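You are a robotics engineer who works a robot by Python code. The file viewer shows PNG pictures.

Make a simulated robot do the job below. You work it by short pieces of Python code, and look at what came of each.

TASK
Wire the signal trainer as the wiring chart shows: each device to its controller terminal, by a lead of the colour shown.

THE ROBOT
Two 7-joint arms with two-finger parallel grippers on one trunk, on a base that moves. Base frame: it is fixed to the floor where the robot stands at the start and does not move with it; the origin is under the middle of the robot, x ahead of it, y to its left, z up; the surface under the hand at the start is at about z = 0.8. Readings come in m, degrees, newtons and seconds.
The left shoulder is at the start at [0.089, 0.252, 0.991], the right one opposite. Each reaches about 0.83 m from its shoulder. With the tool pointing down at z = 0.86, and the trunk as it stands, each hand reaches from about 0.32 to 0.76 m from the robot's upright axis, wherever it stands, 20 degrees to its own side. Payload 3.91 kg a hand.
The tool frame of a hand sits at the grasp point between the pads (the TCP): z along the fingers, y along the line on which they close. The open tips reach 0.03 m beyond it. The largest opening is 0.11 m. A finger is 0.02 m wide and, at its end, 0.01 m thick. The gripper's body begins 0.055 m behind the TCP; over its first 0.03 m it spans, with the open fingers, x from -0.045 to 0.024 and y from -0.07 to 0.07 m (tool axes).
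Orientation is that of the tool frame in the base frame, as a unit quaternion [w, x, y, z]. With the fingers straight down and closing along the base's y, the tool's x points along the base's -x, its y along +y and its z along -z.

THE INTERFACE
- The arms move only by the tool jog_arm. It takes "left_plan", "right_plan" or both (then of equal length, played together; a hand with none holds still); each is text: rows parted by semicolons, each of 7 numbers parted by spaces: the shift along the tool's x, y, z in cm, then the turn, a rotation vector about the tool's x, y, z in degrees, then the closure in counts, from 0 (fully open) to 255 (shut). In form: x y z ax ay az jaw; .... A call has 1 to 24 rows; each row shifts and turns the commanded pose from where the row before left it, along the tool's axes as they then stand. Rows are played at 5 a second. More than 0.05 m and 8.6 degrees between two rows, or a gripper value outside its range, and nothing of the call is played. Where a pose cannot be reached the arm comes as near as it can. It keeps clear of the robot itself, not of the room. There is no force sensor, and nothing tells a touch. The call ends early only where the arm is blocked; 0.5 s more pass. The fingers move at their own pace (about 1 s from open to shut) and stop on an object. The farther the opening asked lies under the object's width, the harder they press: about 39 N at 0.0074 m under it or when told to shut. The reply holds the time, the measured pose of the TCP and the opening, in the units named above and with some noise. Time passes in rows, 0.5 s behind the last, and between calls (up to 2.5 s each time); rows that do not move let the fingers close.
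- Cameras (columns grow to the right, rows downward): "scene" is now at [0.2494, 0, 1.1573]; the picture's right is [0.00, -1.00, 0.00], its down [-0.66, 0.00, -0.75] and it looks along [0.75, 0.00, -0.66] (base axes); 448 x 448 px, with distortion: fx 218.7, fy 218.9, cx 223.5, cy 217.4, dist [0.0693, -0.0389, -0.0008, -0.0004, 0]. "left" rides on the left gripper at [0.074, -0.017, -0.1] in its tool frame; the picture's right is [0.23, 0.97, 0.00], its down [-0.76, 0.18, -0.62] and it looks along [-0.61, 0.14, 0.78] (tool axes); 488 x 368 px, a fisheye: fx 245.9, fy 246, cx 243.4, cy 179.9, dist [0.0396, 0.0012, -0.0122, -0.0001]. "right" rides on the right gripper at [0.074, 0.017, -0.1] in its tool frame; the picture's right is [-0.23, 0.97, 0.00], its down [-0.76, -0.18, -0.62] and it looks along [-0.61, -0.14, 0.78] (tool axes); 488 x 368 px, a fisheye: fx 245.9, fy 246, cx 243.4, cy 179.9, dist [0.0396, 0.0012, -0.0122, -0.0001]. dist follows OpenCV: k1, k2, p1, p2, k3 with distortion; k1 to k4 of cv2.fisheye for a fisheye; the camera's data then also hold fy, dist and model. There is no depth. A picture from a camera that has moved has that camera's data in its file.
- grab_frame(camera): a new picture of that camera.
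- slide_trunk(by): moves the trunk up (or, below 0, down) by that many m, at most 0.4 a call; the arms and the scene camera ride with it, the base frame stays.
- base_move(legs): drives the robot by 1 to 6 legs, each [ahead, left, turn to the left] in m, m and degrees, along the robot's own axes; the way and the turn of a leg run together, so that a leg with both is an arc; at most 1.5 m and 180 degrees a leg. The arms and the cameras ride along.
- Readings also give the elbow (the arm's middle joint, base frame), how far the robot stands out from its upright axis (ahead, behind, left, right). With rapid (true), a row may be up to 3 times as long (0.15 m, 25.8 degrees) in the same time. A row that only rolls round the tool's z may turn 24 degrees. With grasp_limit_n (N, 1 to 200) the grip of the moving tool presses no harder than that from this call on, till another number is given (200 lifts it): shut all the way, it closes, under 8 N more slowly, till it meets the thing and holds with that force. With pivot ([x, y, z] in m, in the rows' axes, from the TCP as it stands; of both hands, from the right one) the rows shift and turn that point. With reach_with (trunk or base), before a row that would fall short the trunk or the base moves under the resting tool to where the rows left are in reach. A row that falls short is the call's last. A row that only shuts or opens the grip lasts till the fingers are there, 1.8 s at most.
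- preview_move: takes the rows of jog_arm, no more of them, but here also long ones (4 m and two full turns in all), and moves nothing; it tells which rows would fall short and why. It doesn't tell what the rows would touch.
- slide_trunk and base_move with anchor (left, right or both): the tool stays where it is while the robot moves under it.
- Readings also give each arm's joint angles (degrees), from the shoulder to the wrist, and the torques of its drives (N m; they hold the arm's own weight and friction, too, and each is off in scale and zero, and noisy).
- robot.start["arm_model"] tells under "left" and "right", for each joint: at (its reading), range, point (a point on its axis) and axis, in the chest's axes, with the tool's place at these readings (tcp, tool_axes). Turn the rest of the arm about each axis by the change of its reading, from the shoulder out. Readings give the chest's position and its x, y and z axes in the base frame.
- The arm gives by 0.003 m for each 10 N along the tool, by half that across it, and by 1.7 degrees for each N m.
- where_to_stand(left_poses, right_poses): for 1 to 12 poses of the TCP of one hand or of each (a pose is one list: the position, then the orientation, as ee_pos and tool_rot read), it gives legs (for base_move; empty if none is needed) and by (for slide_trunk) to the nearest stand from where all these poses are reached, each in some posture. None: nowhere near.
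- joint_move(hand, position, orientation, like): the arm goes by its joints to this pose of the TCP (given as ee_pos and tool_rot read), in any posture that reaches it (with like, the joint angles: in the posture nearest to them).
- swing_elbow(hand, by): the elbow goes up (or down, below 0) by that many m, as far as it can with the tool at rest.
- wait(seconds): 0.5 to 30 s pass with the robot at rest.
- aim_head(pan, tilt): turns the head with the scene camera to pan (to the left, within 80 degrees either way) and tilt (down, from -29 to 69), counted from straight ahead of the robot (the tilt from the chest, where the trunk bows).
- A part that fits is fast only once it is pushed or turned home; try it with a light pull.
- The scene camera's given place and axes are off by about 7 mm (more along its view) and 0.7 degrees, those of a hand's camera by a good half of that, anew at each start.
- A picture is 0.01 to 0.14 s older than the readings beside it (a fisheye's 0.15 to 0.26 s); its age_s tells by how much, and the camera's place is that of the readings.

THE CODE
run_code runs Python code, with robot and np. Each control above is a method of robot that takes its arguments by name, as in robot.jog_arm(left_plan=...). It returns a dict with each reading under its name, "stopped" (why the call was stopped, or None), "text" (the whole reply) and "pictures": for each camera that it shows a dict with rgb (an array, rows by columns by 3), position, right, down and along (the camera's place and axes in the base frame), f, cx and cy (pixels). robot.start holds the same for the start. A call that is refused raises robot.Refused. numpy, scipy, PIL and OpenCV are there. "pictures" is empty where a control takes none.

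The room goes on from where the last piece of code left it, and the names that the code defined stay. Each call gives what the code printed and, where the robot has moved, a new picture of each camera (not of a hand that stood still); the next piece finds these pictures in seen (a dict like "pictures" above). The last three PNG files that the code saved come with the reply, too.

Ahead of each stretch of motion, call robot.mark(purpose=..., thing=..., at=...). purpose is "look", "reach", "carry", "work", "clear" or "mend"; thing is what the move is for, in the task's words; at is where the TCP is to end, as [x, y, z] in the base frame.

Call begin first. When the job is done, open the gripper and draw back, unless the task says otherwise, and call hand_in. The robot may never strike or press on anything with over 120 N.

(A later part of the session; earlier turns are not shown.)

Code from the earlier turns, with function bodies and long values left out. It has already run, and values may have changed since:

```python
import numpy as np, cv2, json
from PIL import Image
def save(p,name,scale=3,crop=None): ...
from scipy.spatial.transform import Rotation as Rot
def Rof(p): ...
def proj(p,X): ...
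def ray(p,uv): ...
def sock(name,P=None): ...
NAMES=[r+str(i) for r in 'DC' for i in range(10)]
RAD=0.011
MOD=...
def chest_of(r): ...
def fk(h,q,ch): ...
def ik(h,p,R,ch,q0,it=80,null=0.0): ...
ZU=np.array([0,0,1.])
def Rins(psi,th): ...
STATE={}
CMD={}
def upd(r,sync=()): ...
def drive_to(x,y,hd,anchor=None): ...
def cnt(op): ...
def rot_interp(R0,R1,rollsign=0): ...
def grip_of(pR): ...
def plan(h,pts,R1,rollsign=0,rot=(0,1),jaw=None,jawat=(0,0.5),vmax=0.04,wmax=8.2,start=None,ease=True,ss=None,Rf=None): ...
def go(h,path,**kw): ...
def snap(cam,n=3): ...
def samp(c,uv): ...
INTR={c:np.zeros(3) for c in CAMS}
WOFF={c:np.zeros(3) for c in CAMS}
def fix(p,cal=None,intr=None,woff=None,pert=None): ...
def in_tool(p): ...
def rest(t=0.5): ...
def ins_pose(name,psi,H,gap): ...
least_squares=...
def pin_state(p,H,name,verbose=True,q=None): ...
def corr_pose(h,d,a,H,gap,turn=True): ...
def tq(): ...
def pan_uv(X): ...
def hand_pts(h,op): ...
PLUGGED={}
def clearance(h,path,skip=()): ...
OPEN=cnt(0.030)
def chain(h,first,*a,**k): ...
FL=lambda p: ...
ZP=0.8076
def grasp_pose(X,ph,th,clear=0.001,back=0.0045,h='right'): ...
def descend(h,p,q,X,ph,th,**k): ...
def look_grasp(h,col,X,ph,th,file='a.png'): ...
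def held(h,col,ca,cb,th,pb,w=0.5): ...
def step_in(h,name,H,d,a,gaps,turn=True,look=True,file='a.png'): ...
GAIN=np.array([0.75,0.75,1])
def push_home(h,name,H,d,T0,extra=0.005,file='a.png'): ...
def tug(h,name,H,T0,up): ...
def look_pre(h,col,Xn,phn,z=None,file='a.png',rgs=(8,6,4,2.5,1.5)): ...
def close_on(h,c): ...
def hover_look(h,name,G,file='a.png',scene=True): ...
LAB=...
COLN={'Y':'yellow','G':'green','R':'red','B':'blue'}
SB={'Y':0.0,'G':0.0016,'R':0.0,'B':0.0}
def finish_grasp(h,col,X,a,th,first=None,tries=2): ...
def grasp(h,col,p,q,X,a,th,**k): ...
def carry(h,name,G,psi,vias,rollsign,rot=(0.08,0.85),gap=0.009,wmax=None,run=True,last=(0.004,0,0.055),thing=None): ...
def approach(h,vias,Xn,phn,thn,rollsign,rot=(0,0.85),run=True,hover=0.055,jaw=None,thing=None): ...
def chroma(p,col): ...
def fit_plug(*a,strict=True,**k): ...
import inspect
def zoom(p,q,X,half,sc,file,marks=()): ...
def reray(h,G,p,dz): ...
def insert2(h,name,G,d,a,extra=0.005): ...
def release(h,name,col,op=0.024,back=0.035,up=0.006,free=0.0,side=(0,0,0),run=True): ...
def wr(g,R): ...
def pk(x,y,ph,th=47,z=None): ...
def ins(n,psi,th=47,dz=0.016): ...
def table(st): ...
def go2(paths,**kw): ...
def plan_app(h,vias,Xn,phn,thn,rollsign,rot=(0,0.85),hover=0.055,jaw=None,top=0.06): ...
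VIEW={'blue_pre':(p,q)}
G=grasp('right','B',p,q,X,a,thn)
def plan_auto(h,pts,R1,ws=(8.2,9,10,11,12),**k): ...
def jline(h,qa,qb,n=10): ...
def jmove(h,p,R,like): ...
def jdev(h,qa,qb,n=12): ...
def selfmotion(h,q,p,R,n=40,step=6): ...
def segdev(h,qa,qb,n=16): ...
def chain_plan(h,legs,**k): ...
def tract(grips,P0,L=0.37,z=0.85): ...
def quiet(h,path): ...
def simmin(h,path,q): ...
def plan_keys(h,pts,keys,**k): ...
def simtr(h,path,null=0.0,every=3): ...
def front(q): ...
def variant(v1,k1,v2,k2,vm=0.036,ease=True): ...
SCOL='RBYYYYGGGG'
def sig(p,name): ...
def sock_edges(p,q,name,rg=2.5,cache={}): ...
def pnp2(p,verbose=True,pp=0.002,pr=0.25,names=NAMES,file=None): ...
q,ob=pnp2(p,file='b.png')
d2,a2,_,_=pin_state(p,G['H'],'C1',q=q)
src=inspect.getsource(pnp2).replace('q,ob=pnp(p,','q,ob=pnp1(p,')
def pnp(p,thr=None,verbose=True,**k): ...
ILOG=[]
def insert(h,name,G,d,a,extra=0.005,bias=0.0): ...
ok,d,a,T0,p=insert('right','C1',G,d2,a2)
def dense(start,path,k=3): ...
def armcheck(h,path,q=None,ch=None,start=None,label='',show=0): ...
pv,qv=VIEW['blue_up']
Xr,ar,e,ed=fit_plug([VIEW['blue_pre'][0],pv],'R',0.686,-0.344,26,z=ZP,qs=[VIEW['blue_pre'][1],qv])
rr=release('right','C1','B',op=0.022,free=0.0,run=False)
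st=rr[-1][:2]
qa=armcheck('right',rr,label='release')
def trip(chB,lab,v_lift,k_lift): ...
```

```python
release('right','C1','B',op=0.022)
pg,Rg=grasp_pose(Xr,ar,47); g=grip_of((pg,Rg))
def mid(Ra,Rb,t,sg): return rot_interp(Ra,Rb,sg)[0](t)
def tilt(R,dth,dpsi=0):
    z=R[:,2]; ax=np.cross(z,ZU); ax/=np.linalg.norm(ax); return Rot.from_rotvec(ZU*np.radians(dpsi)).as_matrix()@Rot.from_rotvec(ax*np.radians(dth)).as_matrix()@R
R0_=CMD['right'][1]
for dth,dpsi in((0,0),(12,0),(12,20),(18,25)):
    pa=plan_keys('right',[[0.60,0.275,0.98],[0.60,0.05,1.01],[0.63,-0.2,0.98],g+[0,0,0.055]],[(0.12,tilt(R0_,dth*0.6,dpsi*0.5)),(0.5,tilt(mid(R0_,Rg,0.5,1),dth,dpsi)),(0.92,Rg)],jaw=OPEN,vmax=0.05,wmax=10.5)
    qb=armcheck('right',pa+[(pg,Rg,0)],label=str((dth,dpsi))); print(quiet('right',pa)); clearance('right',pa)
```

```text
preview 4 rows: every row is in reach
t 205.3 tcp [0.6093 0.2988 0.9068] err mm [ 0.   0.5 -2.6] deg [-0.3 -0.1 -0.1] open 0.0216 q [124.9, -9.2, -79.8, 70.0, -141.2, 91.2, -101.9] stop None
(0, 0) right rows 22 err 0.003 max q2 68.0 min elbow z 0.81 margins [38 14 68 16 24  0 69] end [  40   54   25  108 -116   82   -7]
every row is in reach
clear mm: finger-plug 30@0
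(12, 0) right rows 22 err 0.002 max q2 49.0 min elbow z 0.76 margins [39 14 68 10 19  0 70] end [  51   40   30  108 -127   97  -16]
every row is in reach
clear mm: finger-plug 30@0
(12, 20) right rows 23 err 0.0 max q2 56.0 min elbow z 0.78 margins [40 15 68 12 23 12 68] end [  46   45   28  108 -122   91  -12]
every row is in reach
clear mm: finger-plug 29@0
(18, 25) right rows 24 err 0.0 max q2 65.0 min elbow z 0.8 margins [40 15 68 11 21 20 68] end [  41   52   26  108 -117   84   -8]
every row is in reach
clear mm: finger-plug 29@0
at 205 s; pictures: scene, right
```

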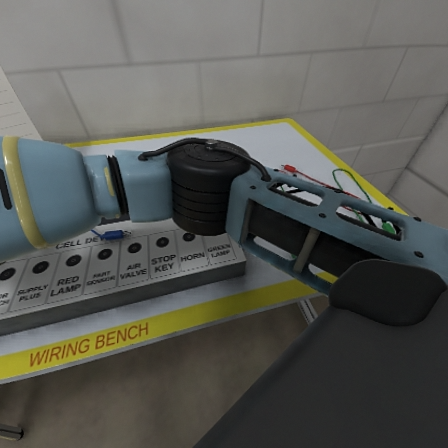

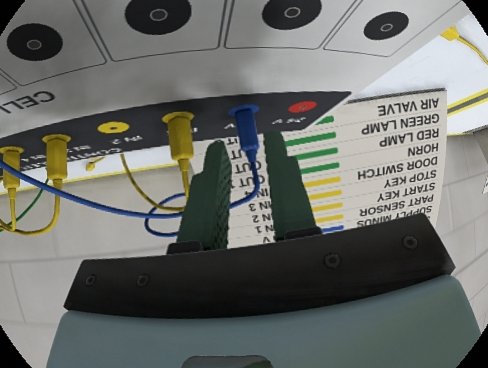

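```python
def swing_sim(h,q,dz,ch):
    q=np.array(q,float); p,R,P,A=fk(h,q,ch); z1=P[3][2]+dz
    for k in range(200):
        pp,RR,P,A=fk(h,q,ch); J=np.vstack([np.cross(A,pp-P).T,0.2*A.T]); v=np.linalg.svd(J)[2][-1]; gz=(fk(h,q+v*0.5,ch)[2][3][2]-P[3][2])
        if abs(P[3][2]-z1)<0.003: break
        q2,e,_=ik(h,p,R,ch,q+v*np.sign(gz*(z1-P[3][2]))*1.0,10,0)
        if e>1e-3: break
        q=q2
    return q
def ch_move(st,ch=None):
    ch=chest_of(STATE) if ch is None else ch; x0,y0,h0=STATE['robot x, y, heading']; Rz=Rot.from_euler('z',st[2]-h0,degrees=True).as_matrix()
    T=lambda p:Rz@(np.array(p)-[x0,y0,0])+[st[0],st[1],0]
    return (T(ch[0]),Rz@ch[1]),T,Rz
ch=chest_of(STATE); qn=np.array(STATE['right_joint angles'])
for dz in(0.06,0.1,0.14):
    qs0=swing_sim('right',qn,dz,ch); print('dz',dz,qs0.round())
    pa=plan_keys('right',[[0.60,0.275,0.98],[0.60,0.05,1.01],[0.63,-0.2,0.98],g+[0,0,0.055]],[(0.12,R0_),(0.92,Rg,1)],jaw=OPEN,vmax=0.05,wmax=10.5)
    qb=armcheck('right',pa+[(pg,Rg,0)],q=qs0,label='  to red')
    for vl,kl in (([[0.66,-0.35,1.05],[0.62,-0.28,1.2]],(25,60)),):
        pb=plan('right',[g+[0,0,0.05]]+vl,Rins(*kl),start=(pg,Rg),rollsign=-1,rot=(0.08,0.95)); qc=armcheck('right',pb,q=qb,start=(pg,Rg),label='    lift')
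        pc=plan('right',[[0.53,0.08,1.2],[0.53,0.2,1.19]],Rins(66,58),start=pb[-1][:2]); armcheck('right',pc,q=qc,start=pb[-1][:2],label='    left')
```

```text
dz 0.06 [ 137.   -9.  -96.   70. -124.   82.  -93.]
  to red right rows 22 err 0.0 max q2 96.0 min elbow z 1.0 margins [25 14 52 16 41 15 78] end [105  96 -74 108 -93  41   5]
    lift right rows 25 err 0.0 max q2 98.0 min elbow z 1.0 margins [30 49 74 35 72 20  9] end [ 140   75  -39  103  -92   95 -161]
    left right rows 14 err 0.0 max q2 74.0 min elbow z 1.04 margins [24 42 94 30 65 18 12] end [ 144   19  -53   95  -99   80 -149]
dz 0.1 [ 145.  -10. -107.   70. -113.   74.  -89.]
  to red right rows 22 err 0.0 max q2 96.0 min elbow z 0.98 margins [14 13 41 16 52 29 81] end [ 136   96 -102  108  -95   45    5]
    lift right rows 25 err 0.0 max q2 97.0 min elbow z 0.98 margins [ 5 50 46 35 70 28  9] end [ 165   79  -70  103  -87   87 -161]
    left right rows 14 err 0.0 max q2 78.0 min elbow z 1.06 margins [ 5 48 74 30 78 28 12] end [ 158   25  -73   95  -86   64 -148]
dz 0.14 [ 154.  -14. -120.   70. -100.   64.  -86.]
  to red right rows 22 err 0.001 max q2 97.0 min elbow z 0.97 margins [ 0  9 25 16 64 40 84] end [ 158   97 -122  108  -97   48    4]
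    lift right rows 25 err 0.0 max q2 97.0 min elbow z 0.97 margins [ 0 50 26 35 68 29  9] end [ 170   79  -76  103  -86   86 -161]
    left right rows 14 err 0.0 max q2 79.0 min elbow z 1.06 margins [ 0 49 70 30 78 29 12] end [ 160   26  -77   95  -83   61 -149]
at 205 s; pictures: none, as the robot has not moved
```

```python
def swing(h,by):
    r=robot.swing_elbow(hand=h,by=by); upd(r); print('swing',r['t'],r[h+'_joint angles'],r[h+'_elbow'],r['stopped']); return r
def safe(h,path,zmin=0.95,q=None):
    q=np.array(STATE[h+'_joint angles']) if q is None else q; ch=chest_of(STATE); rg=MOD[h]['rg']; ok=True; lo=9; mg=99
    for p,R in dense(CMD[h],path,2):
        q,e,P=ik(h,p,R,ch,q,10,0.0); lo=min(lo,P[3][2]); mg=min(mg,np.minimum(q-rg[:,0],rg[:,1]-q).min()); ok&=e<0.002
    t=quiet(h,path); print('check: elbow z',round(lo,3),'margin',round(mg,1),'end',q.round().astype(int),t[:140]); return bool(ok and lo>=zmin and 'every' in t)
robot.mark(purpose='reach',thing='red lead',at=FL(pg)); swing('right',0.08)
pa=plan_keys('right',[[0.60,0.275,0.98],[0.60,0.05,1.01],[0.63,-0.2,0.98],g+[0,0,0.055]],[(0.12,R0_),(0.92,Rg,1)],jaw=OPEN,vmax=0.047,wmax=10)
print(len(pa)); clearance('right',pa)
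if safe('right',pa+[(pg,Rg,OPEN)],0.97) and len(pa)<=24:
    go('right',pa,rapid=True); rest(); print(STATE['right_elbow']); p,q,X,a=look_pre('right','R',Xr,ar); ps=snap('scene'); save(ps,'s.png',2)
```

```text
swing 206.6 [141.3, -9.6, -101.8, 70.1, -118.5, 78.0, -90.7] [0.4613, -0.0375, 1.0714] None
22
clear mm: finger-plug 29@0
check: elbow z 0.991 margin 13.9 end [122  96 -90 109 -94  43   5] every row is in reach
t 211.3 tcp [ 0.6684 -0.3501  0.8862] err mm [-0.6  1.2  0.8] deg [-0.  -0.2  0.2] open 0.0305 q [121.2, 95.9, -79.8, 107.8, -90.3, 51.7, 3.3] stop None
[0.2665, -0.5229, 0.9952]
pnp2 right {'C9': 24} shift [0.3 0.1 1. ] turn [ 0.06 -0.02 -0.02] bias [ 0.    0.    0.    0.   -0.06] med px 0.1
plug [ 0.685  -0.344   0.8076] 25.4 rms 0.18 n 107 | free z [ 0.6853 -0.3436  0.8054] 0.14
at 212 s; pictures: scene, right, a.png, s.png
```

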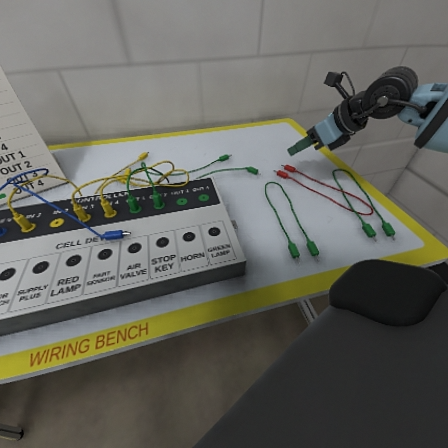

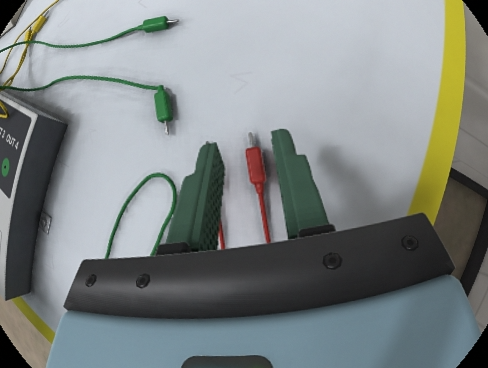

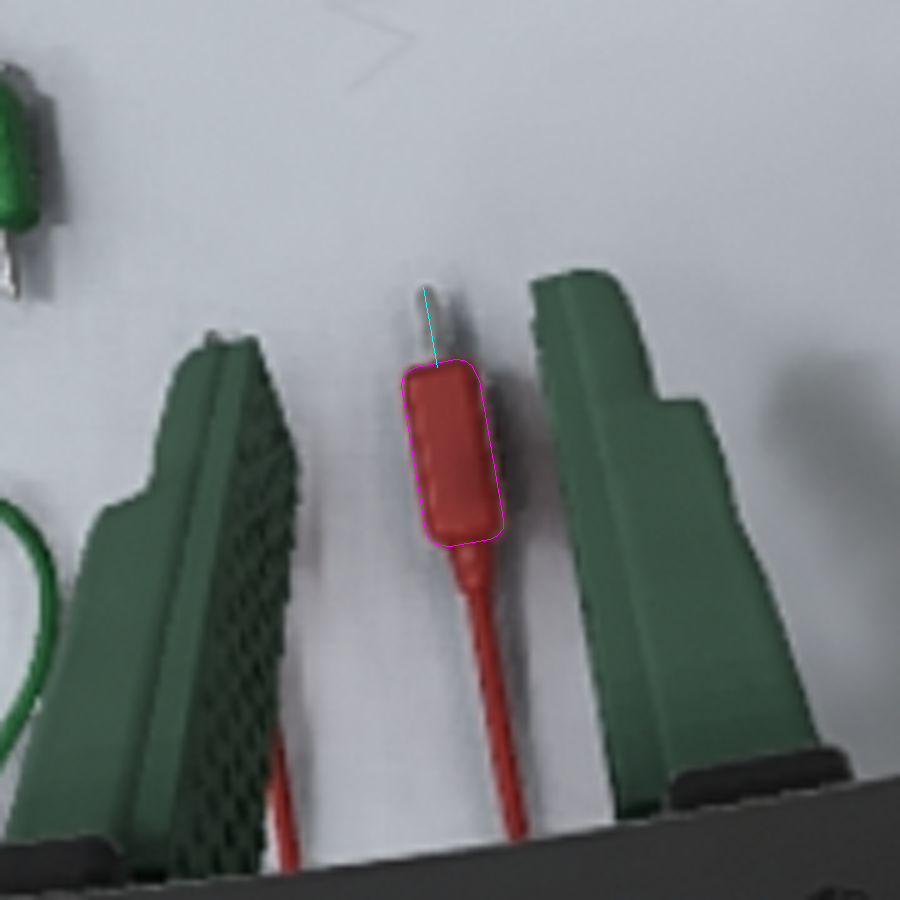

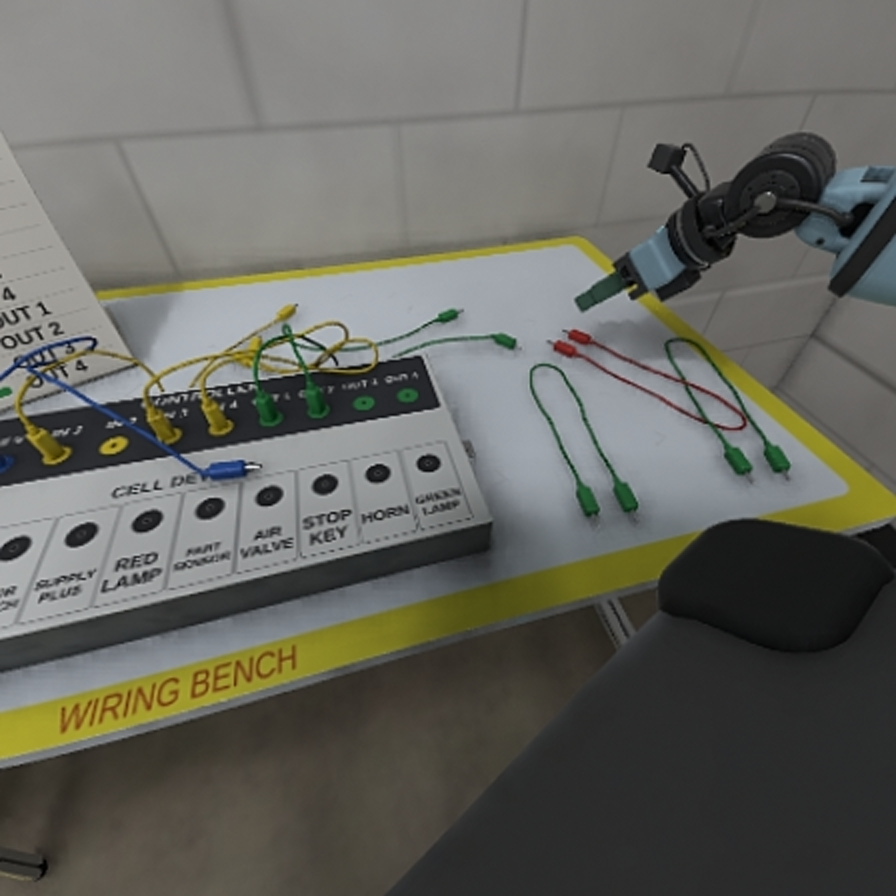

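```python
VIEW['red_pre']=(p,q); SB['R']=0.001
G=grasp('right','R',p,q,X,a,47,clear=0.0003); print(None if G is None else (G['H'][0],G['th']))
```

```text
clear mm: finger-table 0@0, body-table 38@0
t 213.4 tcp [ 0.6698 -0.3484  0.8285] err mm [ 0.   0.9 -0.5] deg [-0.1 -0.3  0.2] open 0.0305 q [116.2, 95.9, -83.9, 108.7, -93.9, 42.8, 4.9] stop None
no sockets
no socket edges
plug in tool (along,across,up mm): by height [ 17.1  -1.5 -21.9] by size [ 17.2  -1.5 -22.3] rms 0.17 0.15 th 46.8 yaw 0.4
finger tip above the support mm 0.6
behind face 4.3, above support -0.1, across -1.5 mm
t 214.7 tcp [ 0.6698 -0.3485  0.8286] err mm [ 0.   0.8 -0.4] deg [-0.1 -0.3  0.2] open 0.0119 q [116.2, 95.9, -83.9, 108.6, -93.9, 42.8, 4.9] stop None
no sockets
no socket edges
no sockets
no socket edges
hand rose mm -0.02 opening 0.0119
in hand: along, across, up, yaw [-0.04  0.39  0.   -0.03] n 94 rms 0.2
(array([-0.0023, -0.0003,  0.0274]), np.float64(46.834535582427634))
at 215 s; pictures: scene, right, a.png
```

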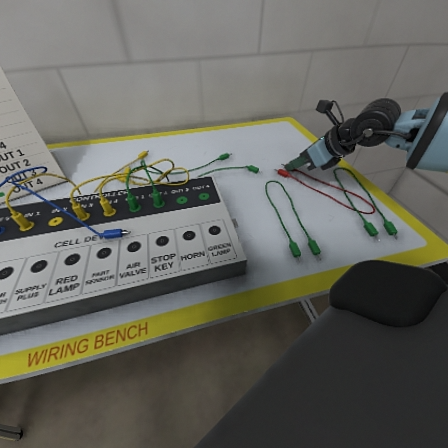

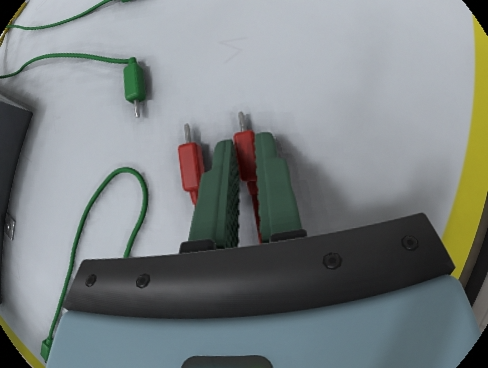

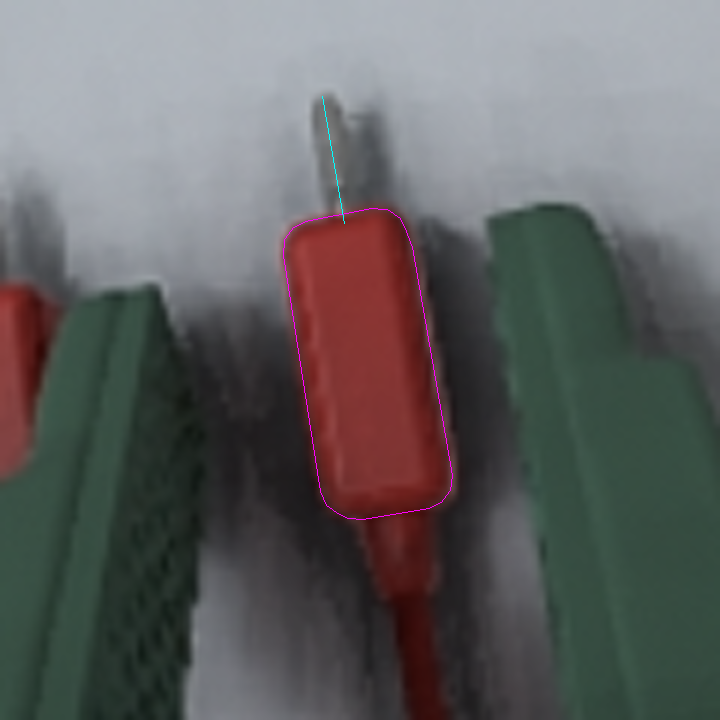

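```python
g0=grip_of(CMD['right']); pi_,Ri=ins_pose('C0',15,G['H'],0.009); g1=grip_of((pi_,Ri))
for top,kl in (([0.58,-0.35,1.2],(10,62)),([0.57,-0.33,1.22],(15,62)),([0.60,-0.33,1.21],(15,62))):
    pb,w=plan_auto('right',[g0+[-0.005,0,0.05],[0.63,-0.36,1.03],top],Rins(*kl),rollsign=-1,rot=(0.1,1.0)); qc=armcheck('right',pb,label='lift w%s'%w)
    pc=plan('right',[[0.55,-0.15,1.21],[0.51,0.05,1.19],[0.52,0.2,1.17]],Rins(70,56),start=pb[-1][:2]); qd=armcheck('right',pc,q=qc,start=pb[-1][:2],label='    left')
    pd=plan_keys('right',[[0.62,0.31,1.06],g1+[0,0,0.07],g1],[(0.5,Rins(45,50)),(0.9,Ri)],start=pc[-1][:2]); armcheck('right',pd,q=qd,start=pc[-1][:2],label='    down'); print(quiet('right',pb+pc+pd)[:200])
```

```text
lift w8.2 right rows 24 err 0.0 max q2 101.0 min elbow z 0.99 margins [24 46 64 28 67 15 18] end [ 146   83  -42  109  -97  100 -154]
    left right rows 15 err 0.0 max q2 82.0 min elbow z 1.03 margins [20 42 94 31 67 10 19] end [ 142   19  -53   96  -96   80 -152]
    down right rows 11 err 0.0 max q2 18.0 min elbow z 1.01 margins [27  3 61 43 32 35 21] end [ 131  -19  -86   46 -132   76 -110]
right hand would fall short: row 16, 17 (row 16: the arm would meet the robot's body; short by 0.016 m and 3.0 degrees; no clear posture reaches the last pose from here; it does with the base 0.1 m ah
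lift w8.2 right rows 24 err 0.0 max q2 101.0 min elbow z 0.99 margins [20 46 64 30 70 13 16] end [ 150   79  -42  106  -94  102 -156]
    left right rows 15 err 0.0 max q2 78.0 min elbow z 1.04 margins [19 43 92 30 69 12 17] end [ 143   20  -55   96  -95   79 -152]
    down right rows 11 err 0.0 max q2 19.0 min elbow z 1.01 margins [26  3 60 43 33 37 21] end [ 131  -19  -87   46 -131   76 -109]
right hand would fall short: row 16, 17 (row 16: the arm would meet the robot's body; short by 0.018 m and 3.0 degrees; no clear posture reaches the last pose from here; it does with the base 0.1 m ah
lift w8.2 right rows 24 err 0.0 max q2 102.0 min elbow z 0.99 margins [22 45 64 30 68 17 15] end [ 148   79  -44  105  -96   98 -157]
    left right rows 15 err 0.0 max q2 78.0 min elbow z 1.04 margins [19 43 92 31 68 14 15] end [ 144   20  -55   96  -94   78 -152]
    down right rows 11 err 0.0 max q2 19.0 min elbow z 1.01 margins [26  3 59 43 34 37 21] end [ 132  -19  -88   46 -130   76 -109]
right hand would fall short: row 16, 17 (row 16: the arm would meet the robot's body; short by 0.016 m and 3.0 degrees; no clear posture reaches the last pose from here; it does with the base 0.1 m ah
at 215 s; pictures: scene
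```

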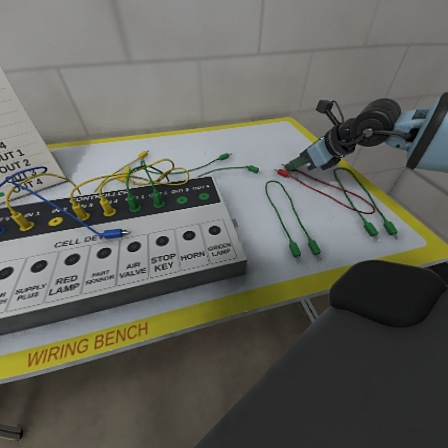

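```python
pb,w=plan_auto('right',[g0+[-0.005,0,0.05],[0.63,-0.36,1.03],[0.575,-0.335,1.21]],Rins(15,62),rollsign=-1,rot=(0.1,1.0))
if safe('right',pb,0.97):
    robot.mark(purpose='carry',thing='red plug to 24 V',at=FL(pi_)); go('right',pb,**({'rapid':True} if w>8.3 else {})); rest(); print(STATE['right_elbow']); ps=snap('scene'); save(ps,'s.png',2)
```

```text
check: elbow z 0.99 margin 15.2 end [ 148   81  -42  107  -94  100 -156] every row is in reach
t 220.5 tcp [ 0.55   -0.343   1.2234] err mm [-1.1 -1.6  0.3] deg [-0.1 -0.4 -0.1] open 0.0119 q [143.5, 80.9, -36.8, 107.8, -94.4, 100.4, -156.4] stop None
[0.3286, -0.4969, 1.0321]
at 222 s; pictures: scene, right, s.png
```

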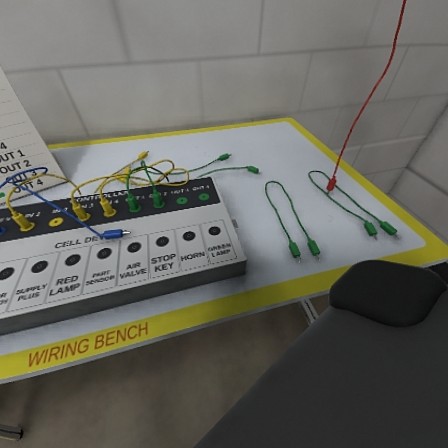

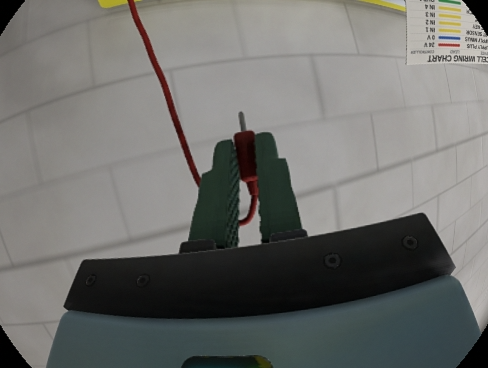

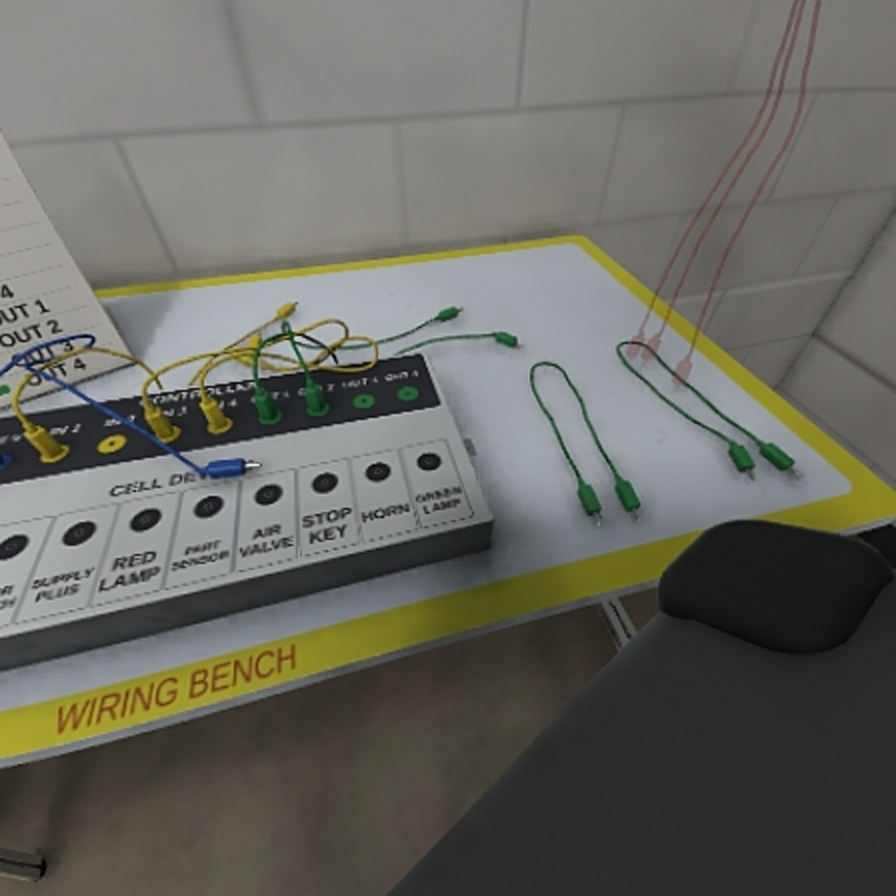

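```python
q0=fix(ps)
for uv in ([328,194],[317,182],[339,196]):
    r_=ray(q0,np.array([uv],float))[0]; t=(np.array([0.61,-0.33])-q0['position'][:2])@r_[:2]/(r_[:2]@r_[:2]); print((q0['position']+r_*t).round(3))
stH=(0.035,0.135,12); chH,T,Rz=ch_move(stH); st=(T(CMD['right'][0]),Rz@CMD['right'][1]); print(grip_of(st))
pc=plan_keys('right',[[0.495,-0.1,1.21],[0.485,0.05,1.195],[0.50,0.17,1.17],[0.61,0.31,1.05],g1+[0,0,0.07],g1],[(0.3,Rins(60,60)),(0.52,Rins(72,56)),(0.78,Rins(45,50)),(0.94,Ri)],start=st)
armcheck('right',pc,start=st,ch=chH,show=3); T_=tract([grip_of(x[:2]) for x in pc],[0.56,-0.25],L=0.355); print(pan_uv(np.c_[T_,np.full(len(T_),0.85)])[::3,:2].round(3).tolist())
```

```text
[ 0.556 -0.37   0.799]
[ 0.584 -0.352  0.822]
[ 0.534 -0.381  0.806]
[ 0.5578 -0.2522  1.21  ]
    2 [ 0.51 -0.16  1.21] [ 145.   76.  -34.  111.  -78.  102. -155.] [ 0.32 -0.39  1.04]
    5 [ 0.49 -0.04  1.21] [ 142.   66.  -33.  113.  -68.   92. -159.] [ 0.37 -0.35  1.05]
    8 [0.49 0.07 1.19] [ 141.   51.  -39.  115.  -72.   85. -156.] [ 0.43 -0.29  1.07]
    11 [0.5  0.18 1.16] [ 141.   36.  -48.  110.  -82.   81. -154.] [ 0.47 -0.21  1.08]
    14 [0.56 0.26 1.11] [ 141.   25.  -62.  104. -100.   79. -140.] [ 0.49 -0.14  1.08]
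    17 [0.62 0.32 1.03] [ 139.   13.  -73.   93. -115.   79. -127.] [ 0.5  -0.07  1.07]
    20 [0.66 0.35 0.94] [ 135.   -0.  -83.   79. -128.   85. -106.] [0.49 0.01 1.04]
 right rows 23 err 0.0 max q2 81.0 min elbow z 1.01 margins [25 23 60 29 32 13 12] end [ 130    0  -87   81 -132   83 -101]
[[0.074, -0.612], [0.012, -0.52], [-0.02, -0.419], [-0.026, -0.379], [-0.028, -0.351], [-0.026, -0.341], [-0.02, -0.319], [-0.018, -0.315]]
at 222 s; pictures: none, as the robot has not moved
```

```python
r=drive_to(*stH); print(grip_of(CMD['right']),STATE['left_ee_pos'])
pc=plan_keys('right',[[0.495,-0.1,1.22],[0.485,0.05,1.22],[0.495,0.18,1.205],[0.61,0.315,1.06],g1+[0,0,0.07],g1],[(0.3,Rins(60,60)),(0.52,Rins(74,57)),(0.78,Rins(45,50)),(0.94,Ri)],vmax=0.04)
pe,Re_=ins_pose('C0',15,G['H'],-0.02); print(len(pc)); safe('right',pc+[(pe,Re_,255),(pe-Re_[:,2]*0.03+ZU*0.012,Re_,255)]); clearance('right',pc+[(pe+ZU*0.006,Re_,cnt(0.022))]); T_=tract([grip_of(x[:2]) for x in pc],[0.56,-0.25],L=0.39); print(pan_uv(np.c_[T_,np.full(len(T_),0.85)])[::3,:2].round(3).tolist())
```

```text
base [0.0344, 0.137, 12.1] None
[ 0.5591 -0.2533  1.2106] [0.4642, 0.5703, 1.0862]
23
check: elbow z 1.0 margin 11.4 end [ 131    1  -87   86 -132   87  -98] every row is in reach
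clear mm: finger-box 5@23, finger-plug 6@23, cam-box 30@23, body-plug 43@23
[[0.074, -0.612], [0.063, -0.595], [0.013, -0.484], [-0.014, -0.385], [-0.02, -0.349], [-0.02, -0.349], [-0.02, -0.349], [-0.02, -0.349]]
at 226 s; pictures: scene, right, left
```

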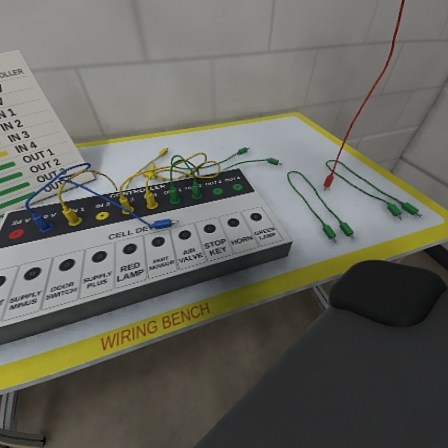

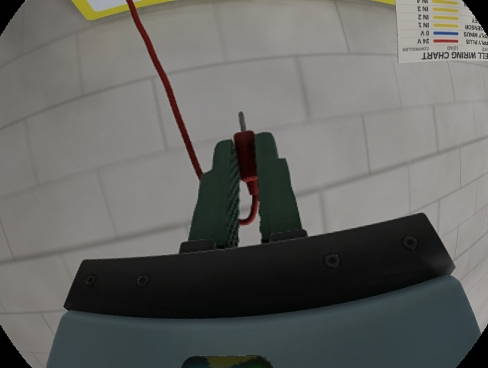

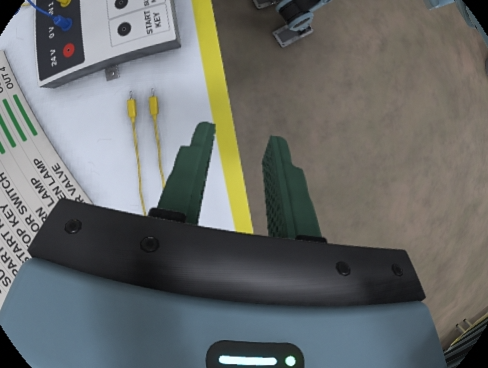

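```python
go('right',pc); rest(); print(STATE['right_elbow']); d,a,p=hover_look('right','C0',G); ps=snap('scene'); save(ps,'s.png',2)
```

```text
t 231.3 tcp [0.6414 0.3501 0.9059] err mm [-0.1  1.2  0.6] deg [-0.   0.1  0. ] open 0.0119 q [130.5, 0.1, -87.4, 80.3, -131.9, 83.2, -100.9] stop None
[0.4963, 0.0066, 1.016]
in hand: along, across, up, yaw [-0.17  0.13 -0.01  0.02] n 94 rms 0.22
slip since grasp mm -0.14
pnp2 right {'C0': 48, 'C1': 35, 'C2': 36, 'C3': 48} shift [-0.2  2.4  1.5] turn [ 0.04 -0.02 -0.11] bias [0.   0.09 0.2  0.08 0.  ] med px 0.08
C0 tip offset mm: ahead 0.1 left 0.8 up 9.6  lean deg: ahead -0.3 left 0.0
at 232 s; pictures: scene, right, a.png, s.png
```

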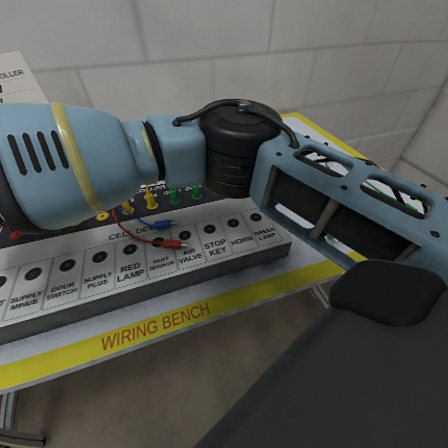

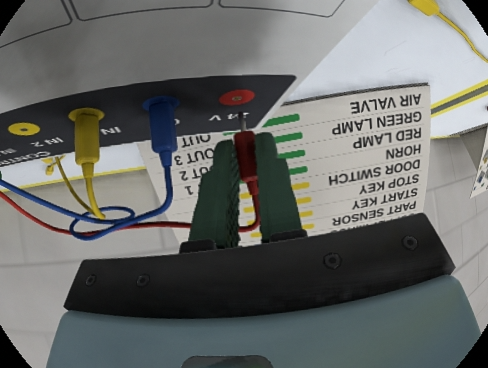

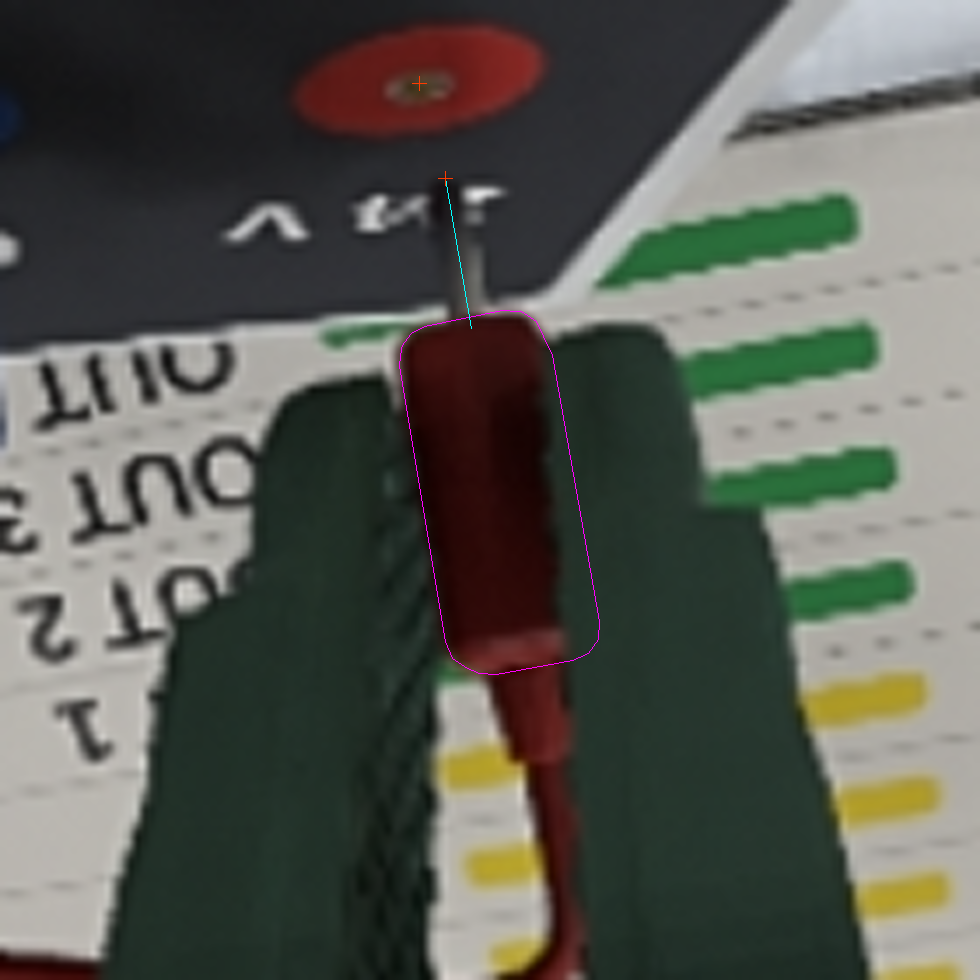

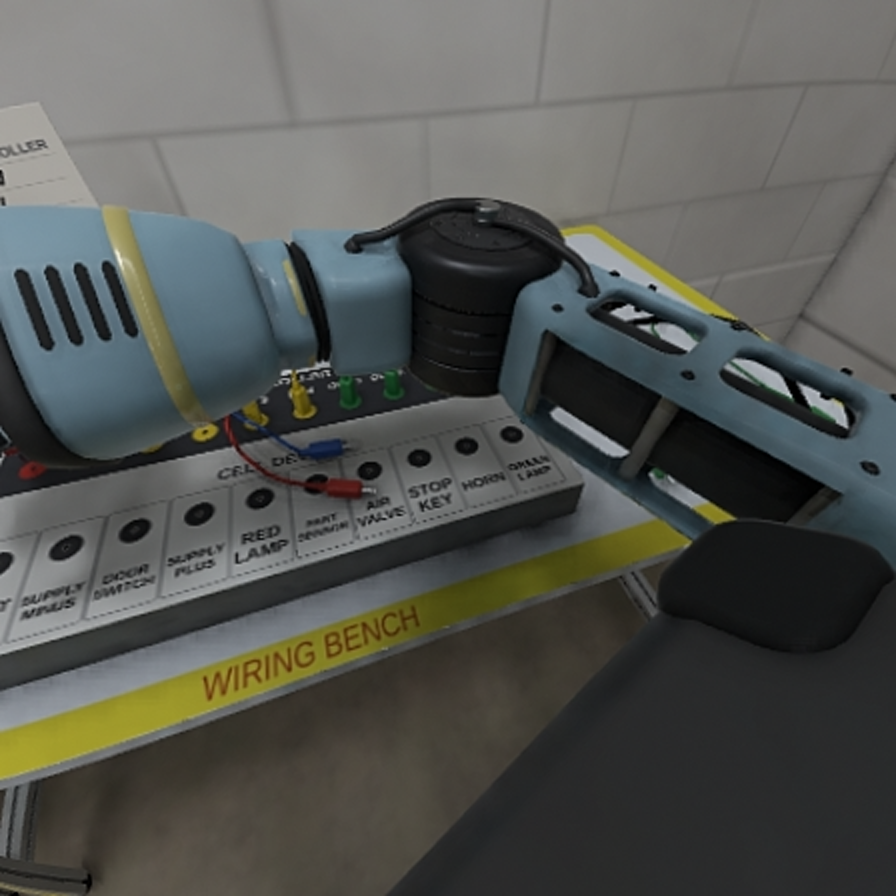

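```python
ok,d,a,T0,p=insert('right','C0',G,d,a); print(ok,ILOG)
```

```text
t 232.4 tcp [0.6425 0.3497 0.8971] err mm [ 1.1  1.4 -1. ] deg [ 0.2 -0.2  0.2] open 0.0119 q [129.9, 0.2, -88.2, 80.8, -133.2, 82.7, -99.9] stop None
pnp2 right {'C0': 45, 'C1': 36, 'C2': 36, 'C3': 48} shift [1.  0.5 0.4] turn [-0.01 -0.03 -0.04] bias [-0.    0.11  0.18  0.05  0.  ] med px 0.08
C0 tip offset mm: ahead 0.4 left 1.1 up 2.6  lean deg: ahead 0.5 left 0.0
t 233.8 tcp [0.6409 0.3487 0.8908] err mm [-0.4  1.3  1.8] deg [ 0.3 -0.4  0. ] open 0.0119 q [129.3, 0.4, -88.8, 81.6, -134.0, 82.5, -99.0] stop None
pnp2 right {'D0': 19, 'C0': 45, 'C1': 35, 'C2': 36, 'C3': 48} shift [ 0.   0.4 -0.6] turn [ 0.06 -0.14  0.02] bias [0.05 0.16 0.13 0.09 0.  ] med px 0.1
C0 tip offset mm: ahead -0.9 left 0.2 up -4.5  lean deg: ahead 0.9 left 0.0
force [ 0.4 -0.5  4. ]
t 235.2 tcp [0.6398 0.3487 0.8812] err mm [-1.5  1.3  6.5] deg [ 0.4 -1.   0.2] open 0.0119 q [128.4, 0.6, -89.8, 82.1, -135.6, 81.8, -97.9] stop None
force [ 1.3  0.  13.5]
pnp2 right {'D0': 35, 'D1': 31, 'C0': 38, 'C1': 35, 'C2': 36, 'C3': 48} shift [0.7 0.3 0.2] turn [-0.01  0.09 -0.02] bias [0.69 0.14 0.04 0.09 0.  ] med px 0.13
C0 tip offset mm: ahead -0.6 left 0.1 up -13.6  lean deg: ahead 1.6 left 0.1
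True [('right', 'C1', 'B', np.float64(0.03), np.float64(0.15), np.float64(-13.7)), ('right', 'C0', 'R', np.float64(-0.61), np.float64(0.15), np.float64(-13.59))]
at 236 s; pictures: scene, right, a.png
```

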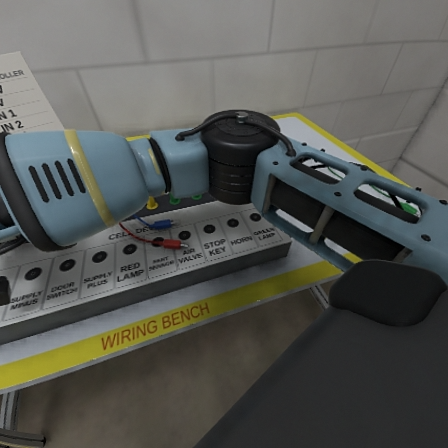

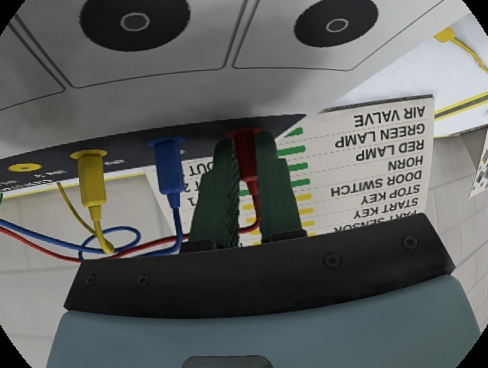

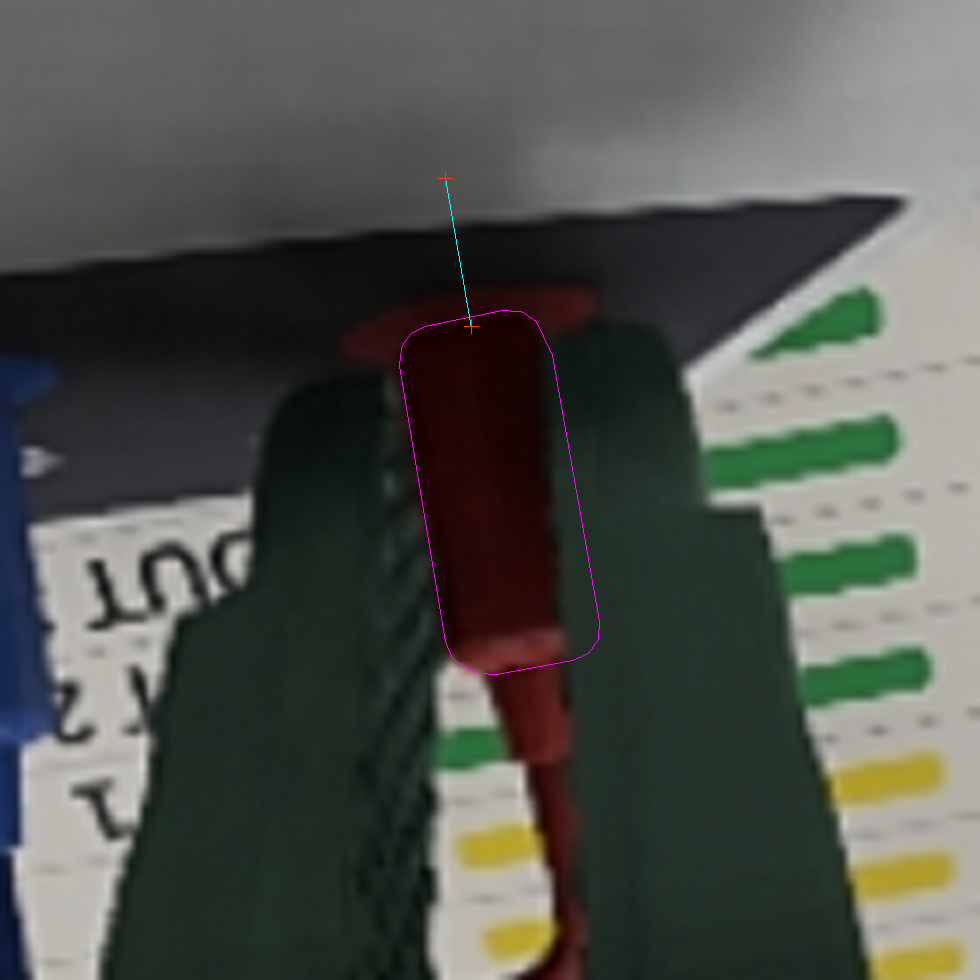

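```python
release('right','C0','R',op=0.022)
pl_=snap('left'); pr_=VIEW['red_pre'][0]
def fingerover(p,op,file,box=(150,100,350,270),sc=5):
    q=in_tool(p); im=cv2.resize(np.clip(255*(np.clip(p['rgbf'],0,255)/255)**0.7,0,255).astype(np.uint8)[box[1]:box[3],box[0]:box[2]],None,fx=sc,fy=sc,interpolation=cv2.INTER_CUBIC)
    for s in(-1,1):
        for x in(-0.0095,0.0095):
            for y in(op/2,op/2+0.011):
                u=(proj(q,np.array([x,s*y,0.0296]))[0]-box[:2]+0.5)*sc; cv2.drawMarker(im,(int(u[0]),int(u[1])),(255,0,0),cv2.MARKER_CROSS,9,1)
        for z in(0.02,0.01,0,-0.02,-0.04):
            u=(proj(q,np.array([0.0095,s*op/2,z]))[0]-box[:2]+0.5)*sc; cv2.drawMarker(im,(int(u[0]),int(u[1])),(255,255,0),cv2.MARKER_CROSS,7,1)
    return im
a_=fingerover(pr_,0.0305,None,box=(150,100,338,270)); b_=fingerover(pl_,STATE['left_opening'],None,box=(150,100,338,270))
Image.fromarray(a_).save('a.png'); Image.fromarray(b_[:,::-1]).save('b.png'); print(STATE['left_opening'],INTR,WOFF); ql,_=pnp(pl_,file='c.png')
```

```text
preview 4 rows: every row is in reach
t 237.2 tcp [0.6149 0.3414 0.9115] err mm [-1.7  0.7  1.5] deg [-0.2 -0.1  0.2] open 0.0217 q [131.5, 1.5, -87.6, 87.3, -131.8, 87.1, -96.9] stop None
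0.0307 {'scene': array([-0.0006, -0.0004, -0.0002]), 'left': array([-0.0001, -0.    ,  0.0001]), 'right': array([ 0.0007,  0.    , -0.    ])} {'scene': array([0.0001, 0.0001, 0.0002]), 'left': array([ 0.    , -0.0001, -0.0001]), 'right': array([-0.0001,  0.0001, -0.    ])}
pnp2 left {'D0': 48, 'C0': 37, 'C1': 17} shift [-0.6 -1.2  0.8] turn [-0.09  0.03 -0.01] bias [ 0.01  0.09 -0.03  0.    0.  ] med px 0.08
at 237 s; pictures: scene, right, a.png, b.png, c.png
```

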